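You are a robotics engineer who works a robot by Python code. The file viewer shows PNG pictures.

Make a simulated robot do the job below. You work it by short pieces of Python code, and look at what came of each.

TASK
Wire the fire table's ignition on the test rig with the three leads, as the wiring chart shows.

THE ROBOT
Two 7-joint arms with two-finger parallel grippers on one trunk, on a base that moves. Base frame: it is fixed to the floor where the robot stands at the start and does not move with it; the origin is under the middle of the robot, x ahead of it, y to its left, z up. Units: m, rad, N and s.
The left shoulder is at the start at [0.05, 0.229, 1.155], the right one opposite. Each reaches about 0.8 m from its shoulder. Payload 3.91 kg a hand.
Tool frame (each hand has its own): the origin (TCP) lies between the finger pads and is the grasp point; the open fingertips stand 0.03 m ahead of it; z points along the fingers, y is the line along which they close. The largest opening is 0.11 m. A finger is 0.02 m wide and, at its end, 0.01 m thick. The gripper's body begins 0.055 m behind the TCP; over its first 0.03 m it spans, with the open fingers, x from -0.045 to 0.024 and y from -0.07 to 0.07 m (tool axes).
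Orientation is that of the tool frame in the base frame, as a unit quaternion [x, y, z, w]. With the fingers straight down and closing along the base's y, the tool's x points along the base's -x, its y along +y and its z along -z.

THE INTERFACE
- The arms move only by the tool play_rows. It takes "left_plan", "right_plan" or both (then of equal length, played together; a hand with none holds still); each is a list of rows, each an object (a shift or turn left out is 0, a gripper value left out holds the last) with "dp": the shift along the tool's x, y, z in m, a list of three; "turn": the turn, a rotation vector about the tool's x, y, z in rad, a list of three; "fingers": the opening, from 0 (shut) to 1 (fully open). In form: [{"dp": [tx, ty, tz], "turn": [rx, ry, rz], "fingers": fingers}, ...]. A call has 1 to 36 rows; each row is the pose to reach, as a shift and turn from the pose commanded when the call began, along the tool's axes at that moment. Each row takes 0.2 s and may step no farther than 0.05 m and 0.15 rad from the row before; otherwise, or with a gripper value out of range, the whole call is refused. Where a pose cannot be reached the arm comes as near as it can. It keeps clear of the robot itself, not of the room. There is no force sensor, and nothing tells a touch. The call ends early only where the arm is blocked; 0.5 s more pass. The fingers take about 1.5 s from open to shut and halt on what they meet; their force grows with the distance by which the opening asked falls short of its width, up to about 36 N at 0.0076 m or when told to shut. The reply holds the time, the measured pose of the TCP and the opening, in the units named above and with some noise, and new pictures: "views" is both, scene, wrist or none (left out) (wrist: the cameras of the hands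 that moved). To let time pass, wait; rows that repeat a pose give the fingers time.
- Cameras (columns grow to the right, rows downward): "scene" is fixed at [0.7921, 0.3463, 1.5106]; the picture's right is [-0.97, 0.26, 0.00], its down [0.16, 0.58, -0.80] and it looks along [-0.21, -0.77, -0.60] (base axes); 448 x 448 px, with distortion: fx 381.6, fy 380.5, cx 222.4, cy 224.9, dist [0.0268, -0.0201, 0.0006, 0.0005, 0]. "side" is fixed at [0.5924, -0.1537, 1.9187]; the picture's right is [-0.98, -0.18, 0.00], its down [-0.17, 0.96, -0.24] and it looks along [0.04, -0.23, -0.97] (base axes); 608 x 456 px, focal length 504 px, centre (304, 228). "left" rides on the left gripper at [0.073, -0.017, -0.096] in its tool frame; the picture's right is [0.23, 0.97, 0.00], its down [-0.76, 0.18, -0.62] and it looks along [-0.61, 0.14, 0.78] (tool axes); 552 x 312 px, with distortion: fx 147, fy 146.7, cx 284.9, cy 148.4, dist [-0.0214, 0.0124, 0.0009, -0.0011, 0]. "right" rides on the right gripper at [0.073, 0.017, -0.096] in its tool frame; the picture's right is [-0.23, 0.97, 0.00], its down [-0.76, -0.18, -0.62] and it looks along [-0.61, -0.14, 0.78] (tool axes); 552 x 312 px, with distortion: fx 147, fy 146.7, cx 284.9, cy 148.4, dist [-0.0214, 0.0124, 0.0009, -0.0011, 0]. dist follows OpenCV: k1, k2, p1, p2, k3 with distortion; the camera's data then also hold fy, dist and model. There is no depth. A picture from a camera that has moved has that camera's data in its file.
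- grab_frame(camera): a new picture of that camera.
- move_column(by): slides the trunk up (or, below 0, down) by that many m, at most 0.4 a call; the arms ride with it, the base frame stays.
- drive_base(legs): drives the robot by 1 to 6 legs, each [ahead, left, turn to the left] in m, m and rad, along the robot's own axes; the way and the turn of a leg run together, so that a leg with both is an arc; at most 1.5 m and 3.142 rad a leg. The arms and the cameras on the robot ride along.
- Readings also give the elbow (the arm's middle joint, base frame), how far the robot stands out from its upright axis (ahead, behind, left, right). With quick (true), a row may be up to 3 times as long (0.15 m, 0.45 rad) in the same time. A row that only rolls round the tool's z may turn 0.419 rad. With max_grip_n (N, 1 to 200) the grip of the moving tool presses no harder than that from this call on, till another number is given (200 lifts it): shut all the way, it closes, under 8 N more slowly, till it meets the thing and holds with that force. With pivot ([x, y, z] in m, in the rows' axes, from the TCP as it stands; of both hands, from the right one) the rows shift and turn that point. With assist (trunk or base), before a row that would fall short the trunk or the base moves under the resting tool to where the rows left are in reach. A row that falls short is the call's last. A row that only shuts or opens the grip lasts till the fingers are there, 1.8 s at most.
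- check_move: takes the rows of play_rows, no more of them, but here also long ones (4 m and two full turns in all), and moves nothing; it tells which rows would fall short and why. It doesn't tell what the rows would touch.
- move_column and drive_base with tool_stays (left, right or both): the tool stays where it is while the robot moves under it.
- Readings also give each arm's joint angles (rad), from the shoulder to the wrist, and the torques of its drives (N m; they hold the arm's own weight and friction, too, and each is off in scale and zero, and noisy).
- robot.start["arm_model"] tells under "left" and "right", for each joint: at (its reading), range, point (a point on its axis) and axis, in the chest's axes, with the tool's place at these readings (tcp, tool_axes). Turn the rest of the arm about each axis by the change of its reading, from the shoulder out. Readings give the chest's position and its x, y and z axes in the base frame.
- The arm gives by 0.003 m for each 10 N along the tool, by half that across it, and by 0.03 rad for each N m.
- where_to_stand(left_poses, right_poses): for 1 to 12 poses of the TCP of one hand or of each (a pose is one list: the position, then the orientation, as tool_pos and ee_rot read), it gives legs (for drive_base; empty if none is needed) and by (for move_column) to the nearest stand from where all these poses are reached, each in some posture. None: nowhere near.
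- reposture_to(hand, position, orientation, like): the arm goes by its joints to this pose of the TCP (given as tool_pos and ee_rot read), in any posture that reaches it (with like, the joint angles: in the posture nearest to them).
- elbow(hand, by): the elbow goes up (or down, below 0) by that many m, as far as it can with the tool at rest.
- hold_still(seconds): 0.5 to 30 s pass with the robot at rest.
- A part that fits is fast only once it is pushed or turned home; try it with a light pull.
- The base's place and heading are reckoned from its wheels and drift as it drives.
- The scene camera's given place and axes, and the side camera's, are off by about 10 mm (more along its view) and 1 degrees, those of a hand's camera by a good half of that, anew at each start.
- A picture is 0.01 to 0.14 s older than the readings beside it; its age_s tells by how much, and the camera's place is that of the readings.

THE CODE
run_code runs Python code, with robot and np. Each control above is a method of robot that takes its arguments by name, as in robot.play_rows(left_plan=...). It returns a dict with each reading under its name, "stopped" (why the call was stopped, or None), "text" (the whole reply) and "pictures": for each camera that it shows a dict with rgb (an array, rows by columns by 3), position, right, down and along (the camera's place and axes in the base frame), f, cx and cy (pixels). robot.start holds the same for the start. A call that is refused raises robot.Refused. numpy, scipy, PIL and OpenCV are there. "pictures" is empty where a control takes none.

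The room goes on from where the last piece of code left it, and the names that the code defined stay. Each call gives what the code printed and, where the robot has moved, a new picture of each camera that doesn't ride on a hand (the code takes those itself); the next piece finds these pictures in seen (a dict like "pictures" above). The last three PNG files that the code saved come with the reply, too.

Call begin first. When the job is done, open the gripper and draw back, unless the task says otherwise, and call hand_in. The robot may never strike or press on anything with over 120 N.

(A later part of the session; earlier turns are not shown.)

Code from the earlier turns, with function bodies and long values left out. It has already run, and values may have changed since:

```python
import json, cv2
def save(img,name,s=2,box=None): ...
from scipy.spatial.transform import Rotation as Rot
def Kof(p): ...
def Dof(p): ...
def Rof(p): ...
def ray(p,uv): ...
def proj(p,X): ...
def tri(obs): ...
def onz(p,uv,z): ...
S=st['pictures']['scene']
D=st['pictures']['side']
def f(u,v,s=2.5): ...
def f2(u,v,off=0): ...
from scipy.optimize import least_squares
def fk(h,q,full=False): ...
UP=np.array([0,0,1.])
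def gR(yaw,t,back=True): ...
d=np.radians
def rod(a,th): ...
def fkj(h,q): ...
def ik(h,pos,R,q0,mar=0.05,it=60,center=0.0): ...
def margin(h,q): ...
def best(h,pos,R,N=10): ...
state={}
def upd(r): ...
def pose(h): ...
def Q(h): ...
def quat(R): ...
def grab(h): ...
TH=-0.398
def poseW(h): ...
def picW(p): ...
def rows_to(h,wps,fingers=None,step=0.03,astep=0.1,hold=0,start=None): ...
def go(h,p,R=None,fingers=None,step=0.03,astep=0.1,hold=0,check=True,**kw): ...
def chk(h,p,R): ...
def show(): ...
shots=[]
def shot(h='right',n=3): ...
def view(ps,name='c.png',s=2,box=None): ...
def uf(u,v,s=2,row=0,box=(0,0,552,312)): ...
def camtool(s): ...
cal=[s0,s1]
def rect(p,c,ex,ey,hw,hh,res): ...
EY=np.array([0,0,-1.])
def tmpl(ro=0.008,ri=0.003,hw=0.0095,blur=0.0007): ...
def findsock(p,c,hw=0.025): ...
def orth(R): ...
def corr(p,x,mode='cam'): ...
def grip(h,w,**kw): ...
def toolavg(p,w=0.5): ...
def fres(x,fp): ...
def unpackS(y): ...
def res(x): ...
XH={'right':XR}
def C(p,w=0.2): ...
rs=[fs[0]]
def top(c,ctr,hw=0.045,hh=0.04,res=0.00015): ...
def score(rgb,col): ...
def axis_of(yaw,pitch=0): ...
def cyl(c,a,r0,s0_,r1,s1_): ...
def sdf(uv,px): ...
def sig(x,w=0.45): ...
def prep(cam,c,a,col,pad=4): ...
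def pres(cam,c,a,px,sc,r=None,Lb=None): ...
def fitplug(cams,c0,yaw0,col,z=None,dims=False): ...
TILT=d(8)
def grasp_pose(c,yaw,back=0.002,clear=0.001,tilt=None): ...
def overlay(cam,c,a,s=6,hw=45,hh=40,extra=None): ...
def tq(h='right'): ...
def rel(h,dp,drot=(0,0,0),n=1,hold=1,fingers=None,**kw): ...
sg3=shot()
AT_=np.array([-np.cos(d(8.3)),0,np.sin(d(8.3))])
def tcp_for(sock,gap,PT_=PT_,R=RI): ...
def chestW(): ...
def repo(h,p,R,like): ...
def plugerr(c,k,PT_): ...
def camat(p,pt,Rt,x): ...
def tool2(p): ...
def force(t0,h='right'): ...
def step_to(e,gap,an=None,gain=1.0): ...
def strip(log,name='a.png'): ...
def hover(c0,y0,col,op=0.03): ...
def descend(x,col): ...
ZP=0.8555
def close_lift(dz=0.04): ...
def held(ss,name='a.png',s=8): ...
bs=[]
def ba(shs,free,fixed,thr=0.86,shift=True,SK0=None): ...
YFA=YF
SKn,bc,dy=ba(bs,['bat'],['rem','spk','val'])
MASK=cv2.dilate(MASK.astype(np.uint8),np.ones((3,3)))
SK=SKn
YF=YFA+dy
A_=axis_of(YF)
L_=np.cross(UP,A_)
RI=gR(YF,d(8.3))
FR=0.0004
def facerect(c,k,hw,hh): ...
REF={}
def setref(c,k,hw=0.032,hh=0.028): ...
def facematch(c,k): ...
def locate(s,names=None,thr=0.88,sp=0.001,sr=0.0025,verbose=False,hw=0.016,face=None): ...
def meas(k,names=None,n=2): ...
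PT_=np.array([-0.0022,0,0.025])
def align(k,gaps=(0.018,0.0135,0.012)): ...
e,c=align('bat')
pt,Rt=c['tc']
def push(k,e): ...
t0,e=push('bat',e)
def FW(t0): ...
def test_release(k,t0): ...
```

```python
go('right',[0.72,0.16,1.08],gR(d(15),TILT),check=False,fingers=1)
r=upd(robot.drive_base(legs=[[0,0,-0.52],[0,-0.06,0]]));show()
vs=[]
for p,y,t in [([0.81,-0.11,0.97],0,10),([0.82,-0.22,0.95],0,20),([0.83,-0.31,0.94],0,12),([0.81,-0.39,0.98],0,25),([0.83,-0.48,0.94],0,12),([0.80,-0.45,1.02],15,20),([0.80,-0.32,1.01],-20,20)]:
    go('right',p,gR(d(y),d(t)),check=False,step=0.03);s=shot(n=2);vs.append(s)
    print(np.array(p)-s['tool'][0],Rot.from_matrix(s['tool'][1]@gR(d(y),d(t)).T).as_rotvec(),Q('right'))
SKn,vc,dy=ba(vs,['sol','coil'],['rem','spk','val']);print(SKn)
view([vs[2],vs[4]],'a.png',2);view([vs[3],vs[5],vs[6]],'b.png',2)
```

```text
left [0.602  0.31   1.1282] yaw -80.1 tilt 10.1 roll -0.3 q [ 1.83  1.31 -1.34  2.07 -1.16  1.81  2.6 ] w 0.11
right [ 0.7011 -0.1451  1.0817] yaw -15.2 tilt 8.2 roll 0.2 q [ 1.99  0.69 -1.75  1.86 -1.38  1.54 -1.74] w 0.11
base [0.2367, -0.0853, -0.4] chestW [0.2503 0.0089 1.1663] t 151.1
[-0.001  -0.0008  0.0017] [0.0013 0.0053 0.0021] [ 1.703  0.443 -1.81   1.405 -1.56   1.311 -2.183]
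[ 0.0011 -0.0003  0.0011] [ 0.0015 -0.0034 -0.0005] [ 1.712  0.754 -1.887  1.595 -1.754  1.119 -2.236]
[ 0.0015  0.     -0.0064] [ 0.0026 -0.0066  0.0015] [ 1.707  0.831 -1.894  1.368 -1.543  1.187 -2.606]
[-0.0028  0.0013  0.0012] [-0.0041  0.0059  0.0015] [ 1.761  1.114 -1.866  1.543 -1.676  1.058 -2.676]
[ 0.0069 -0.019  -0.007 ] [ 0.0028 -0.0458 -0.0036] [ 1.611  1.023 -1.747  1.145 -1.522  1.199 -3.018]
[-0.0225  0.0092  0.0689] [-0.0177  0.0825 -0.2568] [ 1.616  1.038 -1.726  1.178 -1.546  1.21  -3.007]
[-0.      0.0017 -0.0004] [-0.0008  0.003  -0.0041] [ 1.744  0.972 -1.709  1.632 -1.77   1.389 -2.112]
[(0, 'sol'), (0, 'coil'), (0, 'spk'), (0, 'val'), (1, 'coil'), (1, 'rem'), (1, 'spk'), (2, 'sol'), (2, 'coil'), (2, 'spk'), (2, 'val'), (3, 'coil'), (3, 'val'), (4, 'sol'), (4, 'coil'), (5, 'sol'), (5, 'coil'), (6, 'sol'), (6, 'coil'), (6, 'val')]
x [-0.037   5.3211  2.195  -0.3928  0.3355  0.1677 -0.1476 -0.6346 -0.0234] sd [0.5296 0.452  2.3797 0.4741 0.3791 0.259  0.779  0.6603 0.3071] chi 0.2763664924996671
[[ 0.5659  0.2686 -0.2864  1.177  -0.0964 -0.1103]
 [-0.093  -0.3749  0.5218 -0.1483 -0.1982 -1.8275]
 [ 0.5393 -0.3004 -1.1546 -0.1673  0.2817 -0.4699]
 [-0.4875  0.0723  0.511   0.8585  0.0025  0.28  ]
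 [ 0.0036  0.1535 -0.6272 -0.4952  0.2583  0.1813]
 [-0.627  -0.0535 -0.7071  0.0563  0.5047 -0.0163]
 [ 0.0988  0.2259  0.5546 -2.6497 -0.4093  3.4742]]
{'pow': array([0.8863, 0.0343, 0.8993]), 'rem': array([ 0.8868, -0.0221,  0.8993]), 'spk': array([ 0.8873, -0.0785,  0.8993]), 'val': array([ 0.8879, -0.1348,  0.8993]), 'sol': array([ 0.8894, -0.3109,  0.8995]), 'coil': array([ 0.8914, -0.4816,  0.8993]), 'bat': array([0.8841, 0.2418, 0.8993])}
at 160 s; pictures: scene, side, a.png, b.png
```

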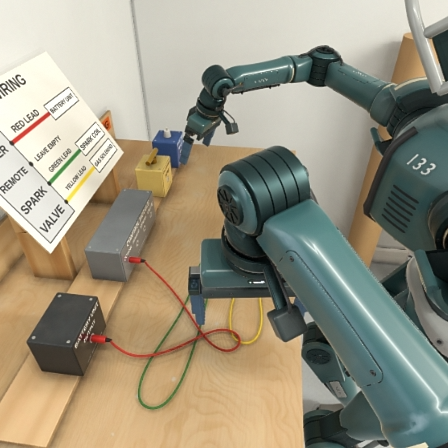

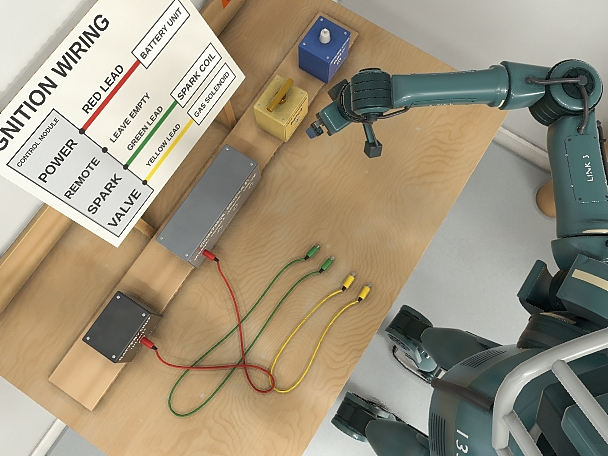

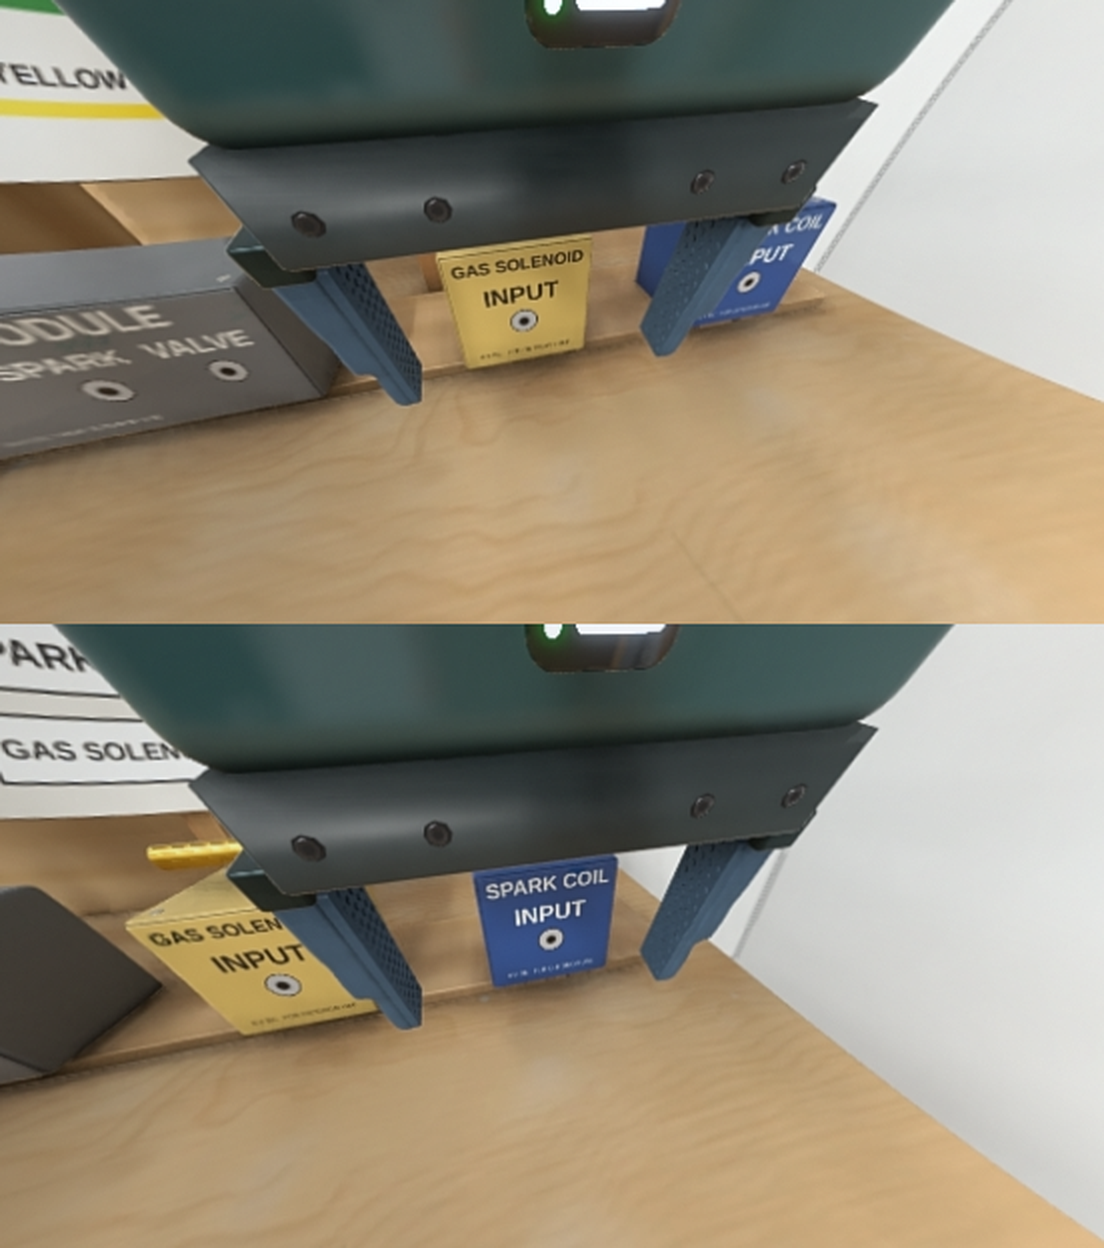

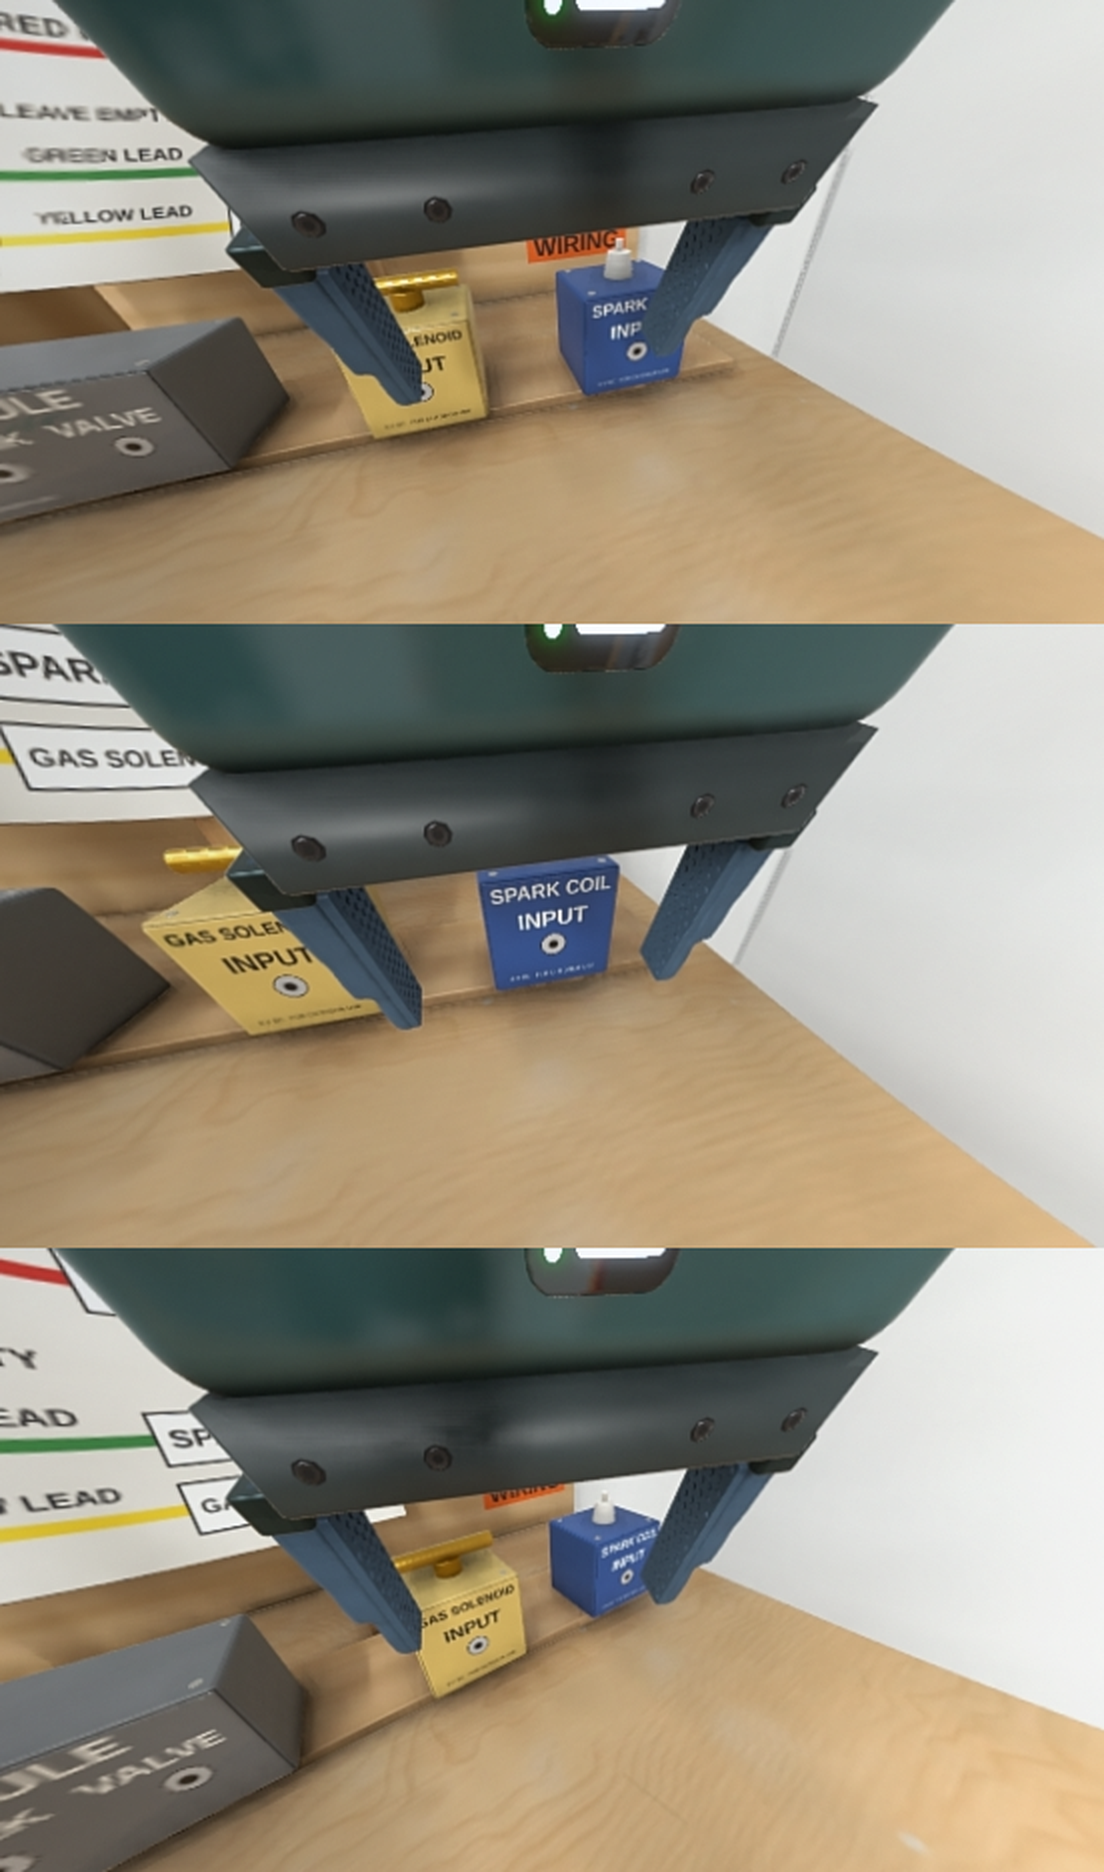

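```python
SK=SKn;YF=YF+dy;A_=axis_of(YF);L_=np.cross(UP,A_);RI=gR(YF,d(8.3));print(np.degrees(YF))
print('knob top',tri([(vc[3],uf(619,239,2,0)),(vc[6],uf(604,1492,2,2)),(C(cal[7]),uf(849,859,2,1))]))
print('lever end',tri([(vc[3],uf(456,279,2,0)),(vc[6],uf(490,1538,2,2))]),'other end',tri([(vc[4],uf(150,857,2,1)),(C(shots[[i for i,s in enumerate(shots) if abs(s['tool'][0][1]-0.0288)<0.001 and abs(s['tool'][0][2]-0.9435)<0.001][0]]),uf(1122,171,2.5))]))
Sw=picW(S);Dw=picW(D)
print('wall foot',onz(Sw,f(800,640),0),onz(Dw,f(1300,385),0),'tube',onz(Sw,f(885,690),0),onz(Dw,f(1370,510),0),tri([(Sw,f(1060,95)),(Dw,f(1519,420))]))
for l in[0.009,-0.08,-0.12,-0.16]:
    c0=chestW().copy();c0[1]=l
    for k in['coil','sol','spk']:
        q,e=ik('right',tcp_for(SK[k],0,PT_,RI)-c0,RI,[1.7,.83,-1.89,1.37,-1.54,1.19,-2.6]);print(l,k,np.round(q,2),round(e,4),np.round(fkj('right',q)[3][3]+c0,2))
    for nm,p in[('g',[0.7,-0.1,0.881]),('y',[0.57,-0.09,0.881])]:
        q,e=ik('right',np.array(p)-c0,gR(d(-90),TILT),[1.7,.3,-1.89,1.7,-1.54,1.4,-0.3]);print(l,nm,np.round(q,2),round(e,4))
```

```text
0.5554300384026034
knob top (array([ 0.9308, -0.4805,  0.9812]), [0.2, 0.3, 0.2])
lever end (array([ 0.9283, -0.35  ,  0.9687]), [0.7, 0.6]) other end (array([ 0.9269, -0.2675,  0.9705]), [1.2, 1.0])
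wall foot [ 0.2571 -1.1328  0.    ] [ 0.2952 -1.0433  0.    ] tube [ 0.0814 -0.9888 -0.    ] [ 0.1049 -0.9145  0.    ] (array([ 0.3601, -0.2861,  1.3378]), [29.0, 47.4])
0.009 coil [ 1.57  0.88 -1.75  0.98 -1.57  1.23 -2.95] 0.0519 [ 0.51 -0.45  1.15]
0.009 sol [ 1.63  0.65 -1.87  1.02 -1.44  1.24 -2.79] 0.0 [ 0.56 -0.39  1.17]
0.009 spk [ 1.61  0.2  -1.85  0.96 -1.48  1.27 -2.39] 0.0 [ 0.61 -0.26  1.16]
0.009 g [ 1.65  0.43 -1.95  1.69 -1.58  1.35 -0.32] 0.0
0.009 y [ 1.68  0.47 -2.    2.16 -1.69  1.34  0.12] 0.0001
-0.08 coil [ 1.52  0.75 -1.65  0.93 -1.57  1.31 -2.95] 0.0102 [ 0.54 -0.51  1.14]
-0.08 sol [ 1.64  0.52 -1.87  1.08 -1.47  1.24 -2.59] 0.0 [ 0.58 -0.45  1.17]
-0.08 spk [ 1.58 -0.08 -1.82  0.68 -1.47  1.31 -2.39] 0.0001 [ 0.61 -0.27  1.15]
-0.08 g [ 1.62  0.17 -1.91  1.51 -1.54  1.38 -0.24] 0.0
-0.08 y [ 1.64  0.17 -1.93  1.95 -1.61  1.36  0.2 ] 0.0
-0.12 coil [ 1.62  0.69 -1.86  0.94 -1.42  1.24 -2.91] 0.0 [ 0.55 -0.53  1.16]
-0.12 sol [ 1.63  0.44 -1.86  1.07 -1.48  1.25 -2.52] 0.0 [ 0.59 -0.46  1.17]
-0.12 spk [ 1.54 -0.27 -1.81  0.41 -1.46  1.34 -2.47] 0.0001 [ 0.59 -0.25  1.14]
-0.12 g [ 1.6   0.05 -1.89  1.4  -1.52  1.4  -0.24] 0.0
-0.12 y [ 1.62  0.05 -1.9   1.84 -1.58  1.38  0.21] 0.0001
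-0.16 coil [ 1.63  0.65 -1.87  1.01 -1.44  1.24 -2.8 ] 0.0 [ 0.56 -0.56  1.17]
-0.16 sol [ 1.63  0.35 -1.86  1.04 -1.48  1.26 -2.46] 0.0001 [ 0.6  -0.48  1.17]
-0.16 spk [ 1.49 -0.35 -1.58  0.34 -1.71  1.37 -2.45] 0.0138 [ 0.58 -0.26  1.13]
-0.16 g [ 1.58 -0.07 -1.88  1.26 -1.5   1.42 -0.25] 0.0
-0.16 y [ 1.61 -0.07 -1.88  1.71 -1.55  1.39  0.2 ] 0.0
at 160 s; pictures: none, as the robot has not moved
```

```python
setref(vc[2],'sol',0.032,0.028);setref(vc[4],'coil',0.032,0.028)
go('right',[0.69,-0.12,0.97],gR(d(-90),TILT),check=False,fingers=0.03/0.11);s=shot(n=2);c=C(s);view([s],'a.png',2.5);show()
```

```text
left [0.6019 0.3101 1.128 ] yaw -80.1 tilt 10.1 roll -0.3 q [ 1.88  1.3  -1.37  2.05 -1.15  1.82  2.6 ] w 0.11
right [ 0.6914 -0.1188  0.9699] yaw -90.1 tilt 7.7 roll -0.2 q [ 1.63  0.56 -1.65  1.8  -1.57  1.65 -0.34] w 0.0299
base [0.2366, -0.0856, -0.4] chestW [0.2511 0.0081 1.1594] t 162.6
at 163 s; pictures: scene, side, a.png
```

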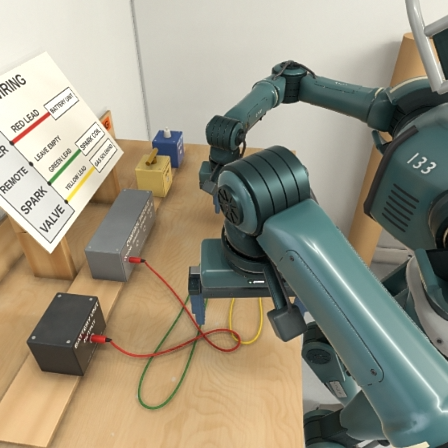

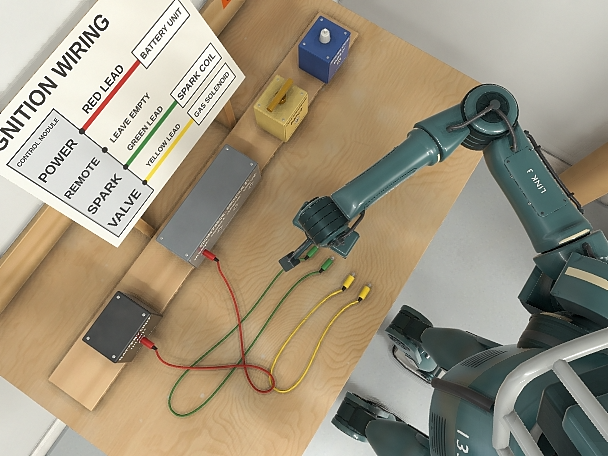

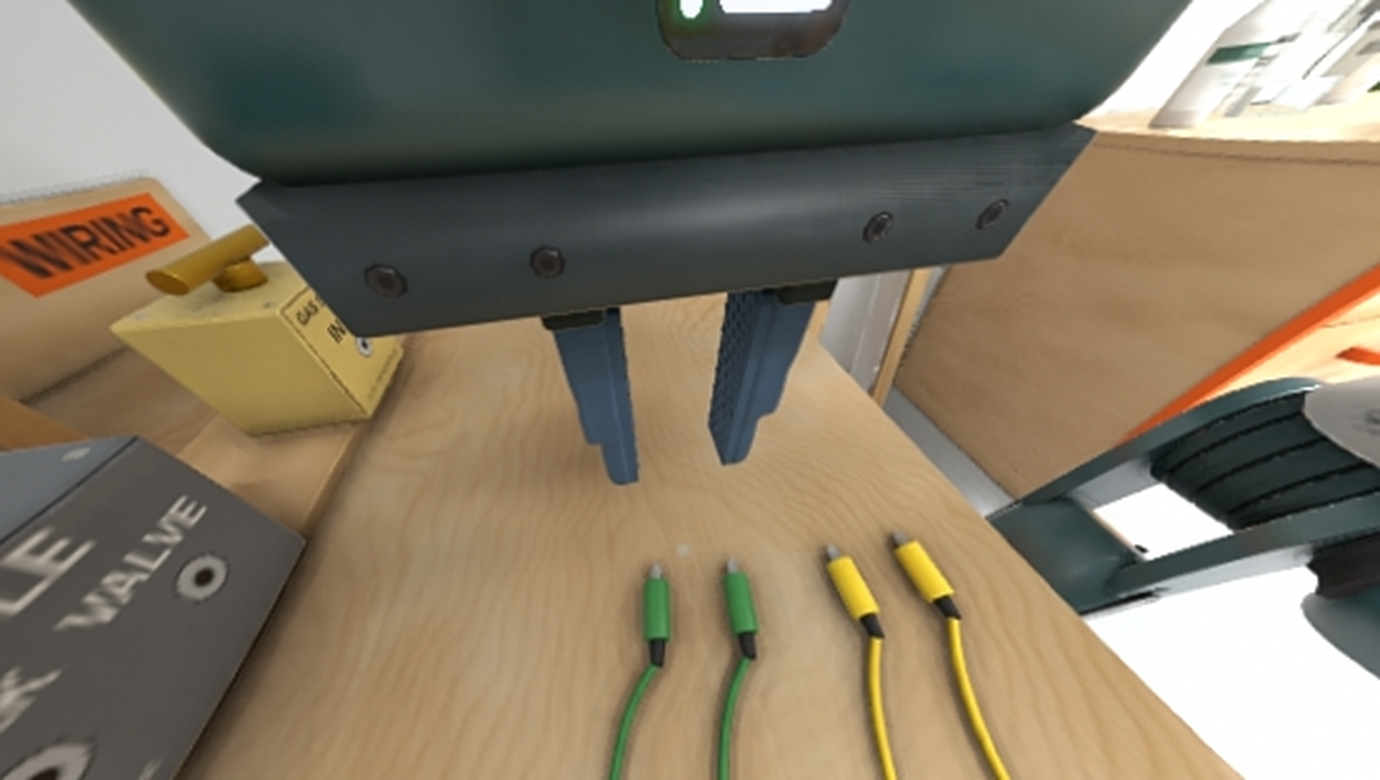

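```python
print('cabinet corner',onz(C(rs[1]),uf(1113,603,2.5),0.05),onz(C(rs[3]),uf(1330,752,2.5),0.05),tri([(C(rs[1]),uf(1113,603,2.5)),(C(rs[3]),uf(1325,750,2.5))]))
def first(c,u,v,ut,vt,col,s=2.5):
    c0=onz(c,uf(u,v,s),ZP);tp=onz(c,uf(ut,vt,s),ZP);y0=np.arctan2(*(tp-c0)[1::-1])
    x,e=fitplug([c],c0,y0,col,z=ZP);print(col,x[:3],np.degrees(x[3]),np.degrees(y0),e);return x
G1=first(c,657,609,656,566,'green');G2=first(c,741,603,731,561,'green');Y1=first(c,853,586,830,547,'yellow');Y2=first(c,922,571,897,534,'yellow')
def pick(x,col):
    x,ca=hover(x[:3],x[3],col)
    x,cb=descend(x,col)
    rel('right',[0,0,0.0012],hold=1)
    grip('right',0.018);grip('right',0,max_grip_n=8);q2=shot();w1=state['right_gripper_width']
    grip('right',0,max_grip_n=20);grip('right',0,max_grip_n=200);upd(robot.hold_still(seconds=0.5))
    rel('right',[0,0,0.04],n=5);q5=shot();print(w1,state['right_gripper_width'])
    held([sg3,cb,q2,q5])
pick(G1,'green')
```

```text
cabinet corner [-0.4388 -0.3738  0.05  ] [-0.4586 -0.3957  0.05  ] (array([-0.1605, -0.3851,  0.306 ]), [0.1, 0.2])
green [ 0.7079 -0.0945  0.8555] -100.11501604012695 -99.79476332398016 0.12101897317362925
green [ 0.6675 -0.0883  0.8555] -98.77014817773068 -96.02050033247873 0.11325039756791852
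yellow [ 0.61   -0.0828  0.8555] -91.7510779449629 -88.46207254189014 0.19449286204203625
yellow [ 0.5704 -0.0821  0.8555] -89.0548188287556 -92.11830700203656 0.18349866215629196
fit [ 0.7079 -0.0958  0.8555] -100.44794149225696 0.1318744841526776
fit [ 0.7079 -0.0954  0.8555] -99.91411312359314 0.16748578707578746
[-0.0006  0.0011  0.0042] [ 0.6 -0.  -2.2]
z 0.884 [-0.   0.2 -0.3]
z 0.8829 [-0.1 -0.   0. ]
z 0.8823 [-0.7 -0.   1.6]
z 0.8824 [-0.3  0.1 -0. ]
z 0.8799 [-0.   0.2 -2.7]
in tool [-0.0014  0.0019  0.0251] [-0.9897  0.0012  0.1433] 0.1952168700991644
0.0116 0.0113
at 174 s; pictures: scene, side, a.png
```

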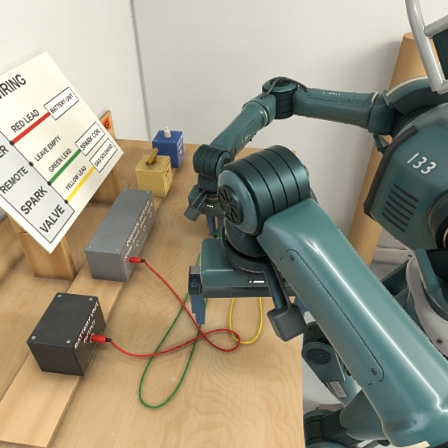

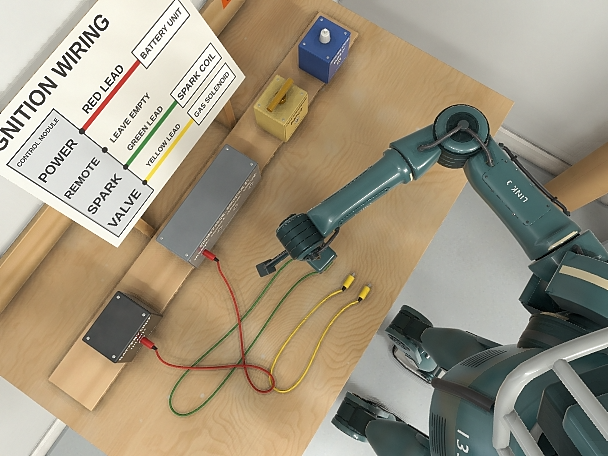

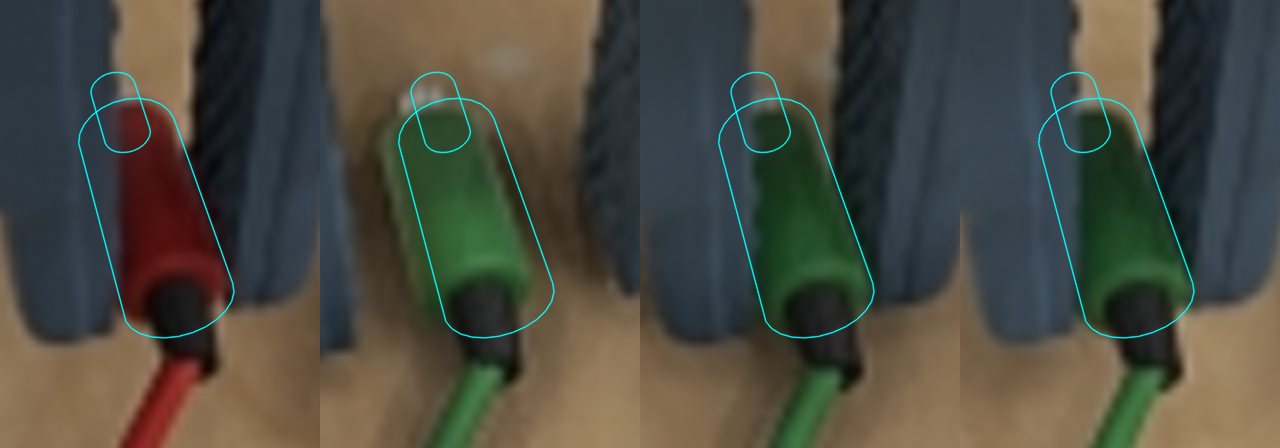

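```python
PT_=np.array([-0.0015,0,0.025])
go('right',[0.78,-0.085,0.95],gR(d(-30),TILT),check=False,step=0.015,astep=0.08)
go('right',tcp_for(SK['spk'],0.05,PT_,RI)+UP*0.005,RI,check=False,step=0.015,astep=0.08)
e,c=align('spk');pt,Rt=c['tc']
save(overlay(c,pt+Rt@PT_,Rt@AT_,s=8,hw=70,extra=[SK['spk']]),'a.png',1)
```

```text
[25.5  1.  -0.6] [-0.3 -0.1] ['rem', 'sol'] e=[-0.7  1.3 -0.3] res=0.1
[17.   1.6 -0.7] [-0.3 -0.1] ['rem', 'val', 'sol'] e=[ 0.5  1.2 -0.9] res=0.4
[13.5  0.   0.2] [-0.3 -0.1] ['rem', 'val', 'sol'] e=[ 0.3  0.1 -0.6] res=0.2
[11.5 -0.1  0.2] [-0.4 -0.1] ['rem', 'val', 'sol'] e=[-0.4  0.3 -0.5] res=0.2
at 182 s; pictures: scene, side, a.png
```

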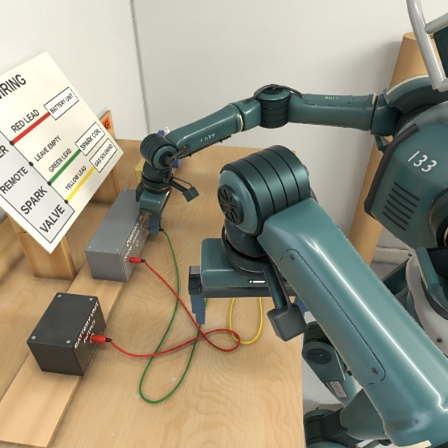

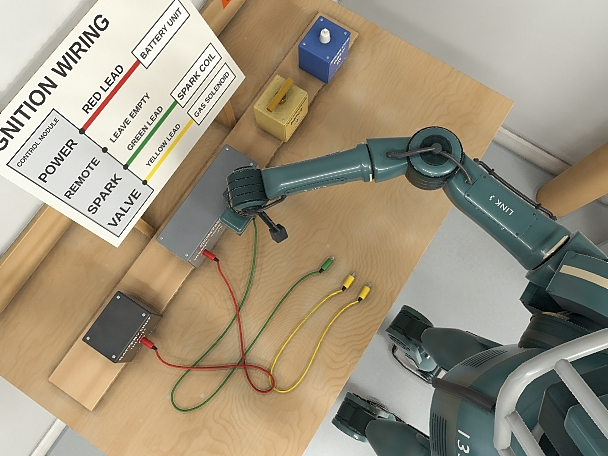

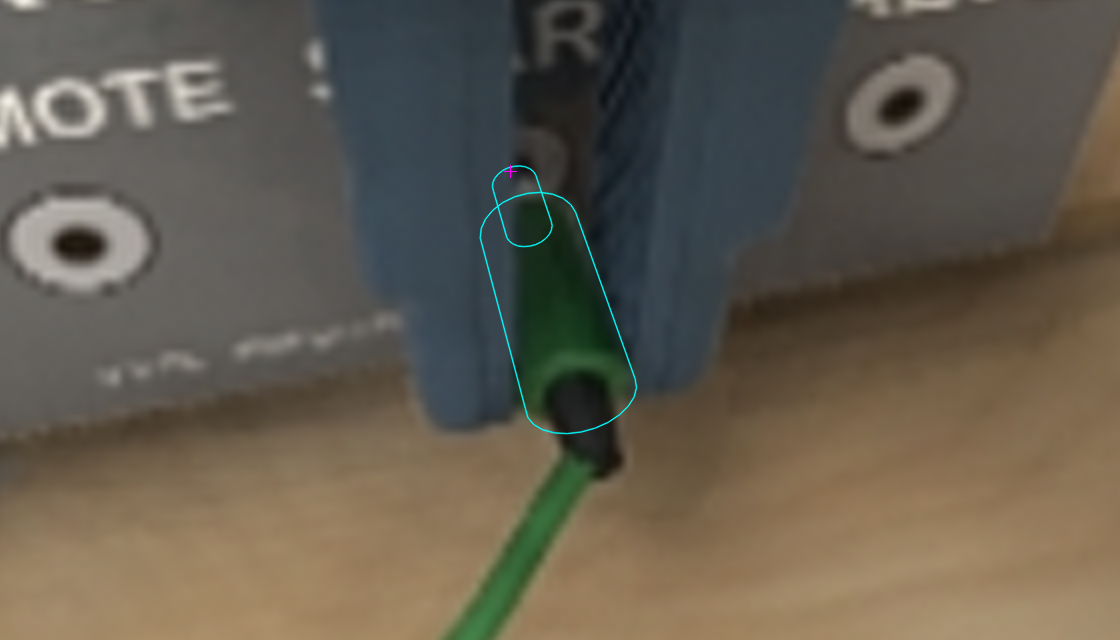

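```python
t0,e=push('spk',e)
import shutil;shutil.copy('a.png','b.png')
if e[0]<0.0015: test_release('spk',t0)
```

```text
[10.6  0.5  0.2] [-0.2 -0.1] [ 0.1 -0.1 -0.1] [ 0.8574 -0.0785  0.9236] ['rem', 'val', 'sol'] e=[0.3 0.3 0.3] res=0.4
[ 8.7 -0.1  0.3] [-0.3 -0.2] [1.  0.1 0.4] [ 0.8593 -0.08    0.924 ] ['rem', 'val', 'sol'] e=[0.3 1.1 0.3] res=0.3
[ 7.7 -0.1  0.4] [-0.2 -0.2] [ 2.9 -0.4  0.1] [ 0.8603 -0.0806  0.9251] ['rem', 'val', 'sol'] e=[ 0.3  1.6 -0.6] res=0.3
[ 6.5 -0.1  0.3] [-0.2 -0.4] [ 5.7 -0.4 -0.1] [ 0.8626 -0.08    0.9242] ['rem', 'val', 'sol'] e=[-0.2  1.   0.4] res=0.2
[ 5.5 -0.1  0.4] [-0.3 -0.5] [ 7.2  0.7 -0.1] [ 0.863  -0.079   0.9246] ['rem', 'val'] e=[ 0.2  0.3 -0.2] res=0.1
[ 4.5 -0.1  0.4] [-0.2 -0.8] [10.7  0.7 -0.5] [ 0.8632 -0.0802  0.9261] ['rem', 'val'] e=[ 0.7  1.3 -1.2] res=0.3
[ 2.2 -0.1  0.3] [-0.2 -0.7] [10.3  1.  -0.3] [ 0.8677 -0.0793  0.9251] ['rem', 'val'] e=[-1.   0.7 -0.6] res=0.2
[-0.  -0.1  0.2] [-0.3 -0.7] [11.5  1.  -0.6] [ 0.8687 -0.0794  0.9249] ['rem', 'val'] e=[ 0.   1.  -0.1] res=0.1
[-0.2 -0.1  0.3] [-0.  -0.9] [16.3 -0.4  0.1] [ 0.8688 -0.0795  0.9249] ['rem', 'val'] e=[ 0.4  0.7 -0.2] res=0.5
[-0.3 -0.1  0.3] [ 0.1 -1.1] [21.9  1.1 -0.9] [ 0.8689 -0.0794  0.925 ] ['rem', 'val'] e=[-0.   0.8 -0.1] res=0.1
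ease [-0.2  0.  -0.3] [8.6 0.1 0.1]
pull [-0.4 -0.1 -0.3] [ 3.1 -1.4  2.4]
pull [-0.5 -0.1 -0.4] [ 0.9 -2.5  1.4]
pull [-0.6 -0.1 -0.5] [-1.5 -3.5  1.1]
pull [-0.6 -0.1 -0.5] [-1.8 -3.7  1.1]
pull [-0.7 -0.2 -0.6] [-4.  -4.2  1.4]
press [-0.3 -0.  -0.3] [ 9.6 -0.8 -2.5]
ease [-0.4  0.  -0.4] [ 0.9 -0.7  0.5]
at 195 s; pictures: scene, side, b.png, a.png
```

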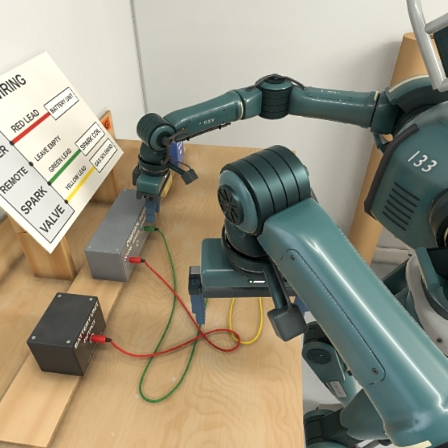

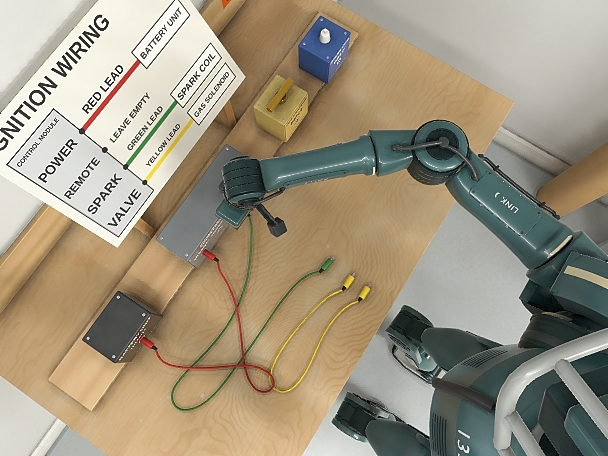

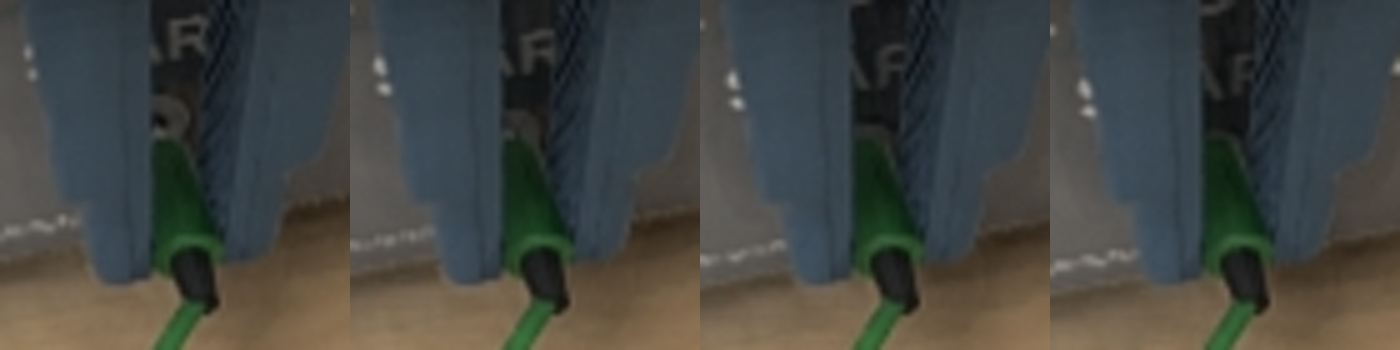

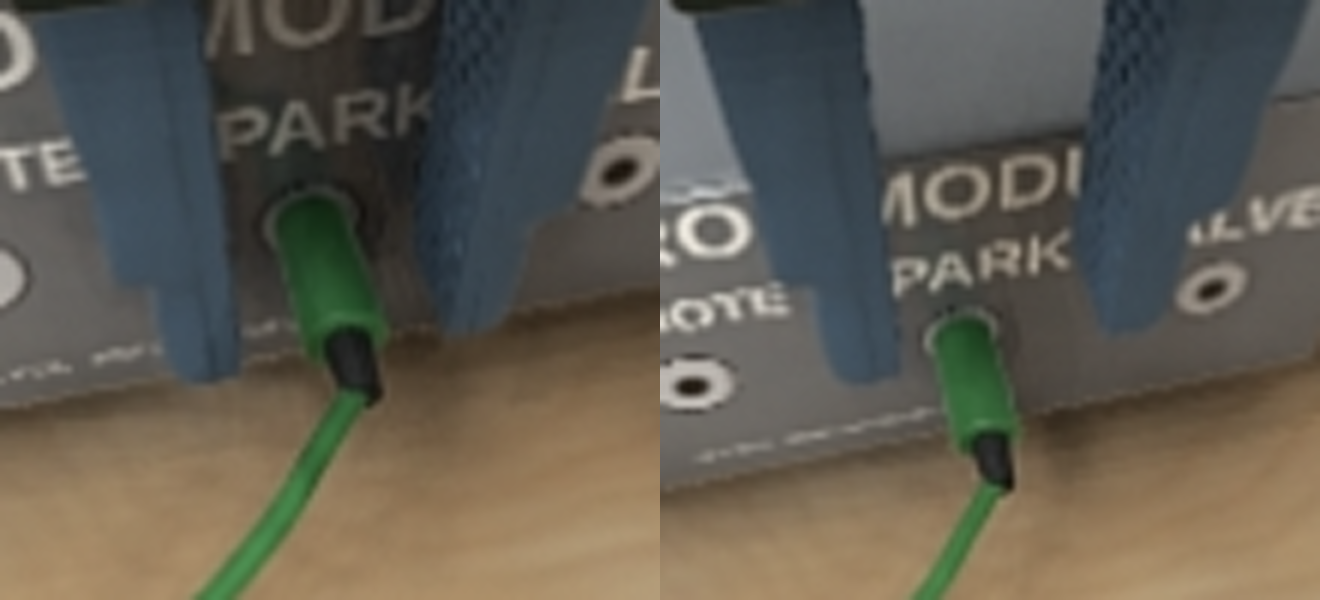

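```python
go('right',[0.76,-0.15,1.03],gR(d(-30),TILT),check=False)
go('right',[0.62,-0.36,1.10],gR(d(-140),d(5)),check=False,fingers=1);s=shot(n=2);cw=C(s);view([s],'a.png',2.5);show()
```

```text
left [0.6012 0.311  1.1279] yaw -80.2 tilt 10.1 roll -0.1 q [ 1.88  1.31 -1.37  2.06 -1.15  1.82  2.6 ] w 0.11
right [ 0.6192 -0.3578  1.1012] yaw -139.7 tilt 5.4 roll -0.4 q [ 1.96  1.29 -1.59  1.93 -1.33  1.95 -0.02] w 0.1098
base [0.2366, -0.0856, -0.4] chestW [0.251  0.0086 1.1611] t 200.7
at 201 s; pictures: scene, side, a.png
```

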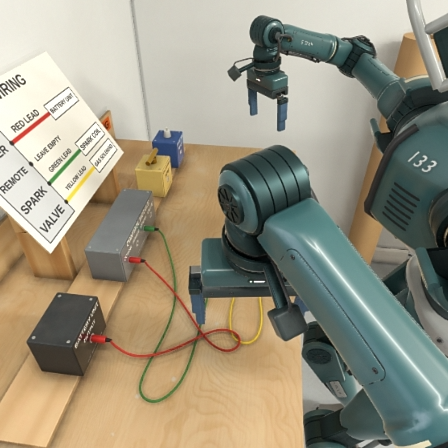

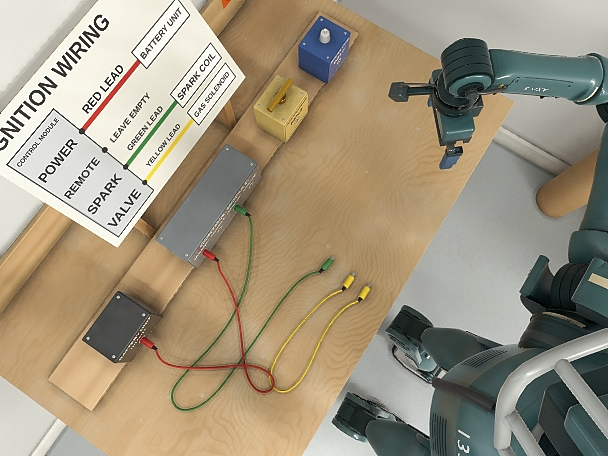

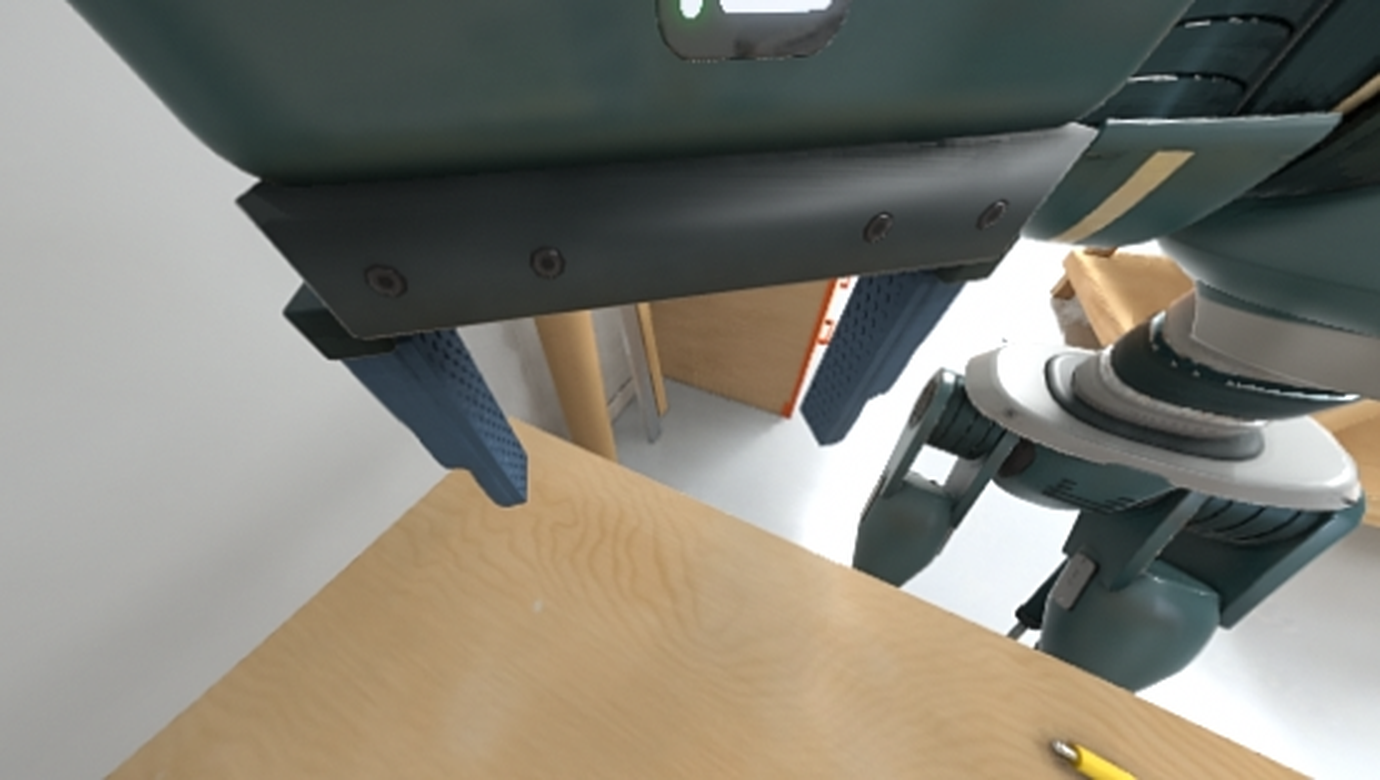

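```python
print(onz(cw,uf(790,416,2.5),0))
go('right',[0.72,-0.15,1.07],gR(d(-20),TILT),check=False)
r=upd(robot.drive_base(legs=[[0.015,-0.155,0]]));show()
vs2=[]
for p,y,t in [([0.81,-0.16,0.97],0,10),([0.83,-0.24,0.945],0,15),([0.835,-0.32,0.94],0,10),([0.82,-0.40,0.97],0,20),([0.835,-0.48,0.94],0,10),([0.81,-0.46,0.99],-15,10)]:
    go('right',p,gR(d(y),d(t)),check=False,step=0.03,hold=1);s=shot(n=2);vs2.append(s)
    print(np.array(p)-s['tool'][0],Rot.from_matrix(s['tool'][1]@gR(d(y),d(t)).T).as_rotvec(),Q('right'))
SKn,vc2,dy=ba(vs2,[],['rem','val','sol','coil']);print(SKn)
for k in['coil','val']:
    q,e=ik('right',tcp_for(SKn[k],-0.008,PT_,RI)-chestW(),RI,[1.7,.83,-1.89,1.37,-1.54,1.19,-2.6]);print(k,np.round(q,2),round(e,4))
```

```text
[-0.5126 -0.367   0.    ]
left [0.6157 0.1586 1.128 ] yaw -80.3 tilt 10.0 roll -0.2 q [ 1.88  1.31 -1.37  2.05 -1.15  1.82  2.6 ] w 0.11
right [ 0.7348 -0.3057  1.0684] yaw -20.2 tilt 8.2 roll 0.2 q [ 1.81  0.69 -1.57  1.78 -1.5   1.66 -1.7 ] w 0.1098
base [0.1909, -0.2344, -0.4] chestW [ 0.2647 -0.1425  1.1607] t 207.6
[0.0004 0.0015 0.0005] [ 0.0003 -0.001   0.004 ] [ 1.611  0.206 -1.641  1.302 -1.676  1.442 -2.037]
[ 0.0009 -0.0055  0.0003] [ 0.0013  0.0042 -0.0037] [ 1.578  0.41  -1.679  1.422 -1.773  1.332 -2.091]
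[ 0.0007  0.0025 -0.0006] [-0.0013 -0.0015 -0.0004] [ 1.569  0.583 -1.665  1.401 -1.688  1.358 -2.306]
[-0.0022  0.0015  0.0004] [-0.0021  0.0043 -0.0007] [ 1.593  0.866 -1.651  1.641 -1.813  1.267 -2.323]
[-0.001  -0.0018 -0.002 ] [ 0.0078 -0.0076  0.0047] [ 1.543  0.878 -1.641  1.354 -1.648  1.314 -2.656]
[-0.0002 -0.0001  0.0003] [-0.0065 -0.0018 -0.0115] [ 1.663  0.904 -1.662  1.515 -1.655  1.445 -2.257]
[(0, 'rem'), (0, 'val'), (0, 'coil'), (1, 'rem'), (1, 'sol'), (1, 'coil'), (2, 'val'), (2, 'sol'), (2, 'coil'), (3, 'val'), (3, 'coil'), (4, 'sol'), (4, 'coil'), (5, 'sol'), (5, 'coil')]
x [-1.3191  0.7151 -0.1171] sd [0.4733 0.3457 1.1178] chi 0.293955757688317
[[ 0.0799  1.3522  0.1919  0.465  -0.1285 -0.3929]
 [ 0.8235 -0.6925  0.2267  0.5732 -0.3045  0.2548]
 [ 0.8909 -0.5286  0.5848 -0.2096 -0.4256 -0.6033]
 [-0.0461  0.4849  2.1259  1.189  -0.8603  1.6859]
 [-0.67   -0.8326 -0.4221  0.0626  0.3239 -0.3415]
 [-1.0761  0.2154 -0.2177 -1.008   0.6996  1.789 ]]
{'pow': array([0.8849, 0.035 , 0.8993]), 'rem': array([ 0.8855, -0.0214,  0.8993]), 'spk': array([ 0.886 , -0.0778,  0.8993]), 'val': array([ 0.8866, -0.134 ,  0.8993]), 'sol': array([ 0.8881, -0.3102,  0.8995]), 'coil': array([ 0.8901, -0.4809,  0.8993]), 'bat': array([0.8828, 0.2425, 0.8993])}
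coil [ 1.62  0.69 -1.87  1.03 -1.44  1.23 -2.82] 0.0
val [ 1.57 -0.08 -1.83  0.7  -1.48  1.3  -2.36] 0.0001
at 216 s; pictures: scene, side
```

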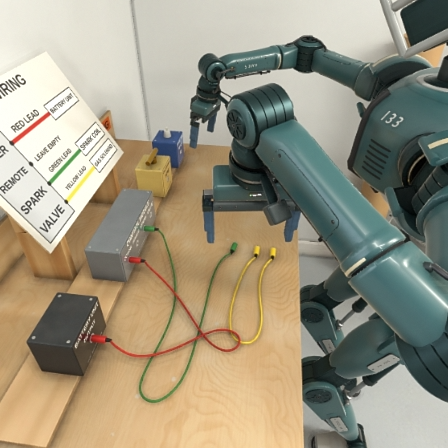

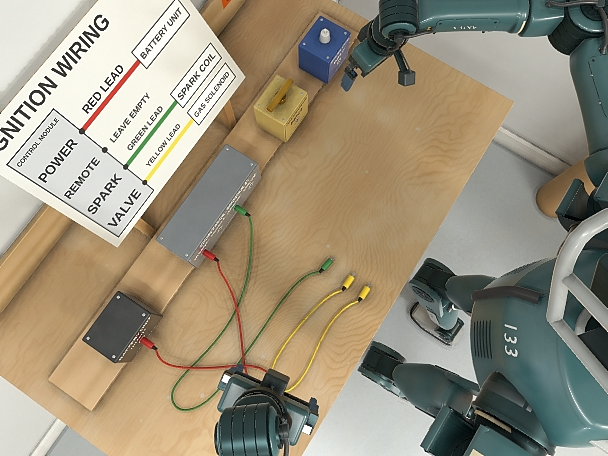

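```python
SK=SKn;YF=YF+dy;A_=axis_of(YF);L_=np.cross(UP,A_);RI=gR(YF,d(8.3))
go('left',[0.58,0.24,1.14],check=False)
go('right',[0.70,-0.20,1.0],gR(d(-70),TILT),check=False,fingers=0.03/0.11)
go('right',[0.665,-0.10,0.95],gR(d(-98),TILT),check=False);s=shot(n=2);c=C(s);show()
G2,e=fitplug([c],G2[:3],G2[3],'green',z=ZP);print(G2,e)
pick(G2,'green')
```

```text
left [0.5834 0.2397 1.142 ] yaw -80.3 tilt 10.0 roll -0.2 q [ 1.84  1.51 -1.25  2.   -1.14  1.97  2.37] w 0.11
right [ 0.6654 -0.1014  0.9485] yaw -97.8 tilt 8.4 roll -0.3 q [ 1.61  0.05 -1.68  1.55 -1.52  1.61  0.05] w 0.0303
base [0.1908, -0.2347, -0.4] chestW [ 0.2646 -0.1426  1.159 ] t 220.6
[ 0.6675 -0.0882  0.8555 -1.7207  0.0063  0.0273] 0.10997844829954073
fit [ 0.6683 -0.0874  0.8555] -98.81620285009302 0.13967239919961177
fit [ 0.6664 -0.0869  0.8555] -98.73201343084503 0.17094905689570872
[ 0.0017 -0.0009  0.0033] [-0.1  0.4 -0.2]
z 0.8826 [ 0.3 -0.4 -0.4]
z 0.882 [ 0.1 -0.  -0.3]
z 0.88 [-0.1 -0.1 -2.8]
in tool [-0.0016  0.0004  0.025 ] [-0.9895  0.0127  0.1438] 0.18804253528964635
0.0124 0.0116
at 230 s; pictures: scene, side, a.png
```

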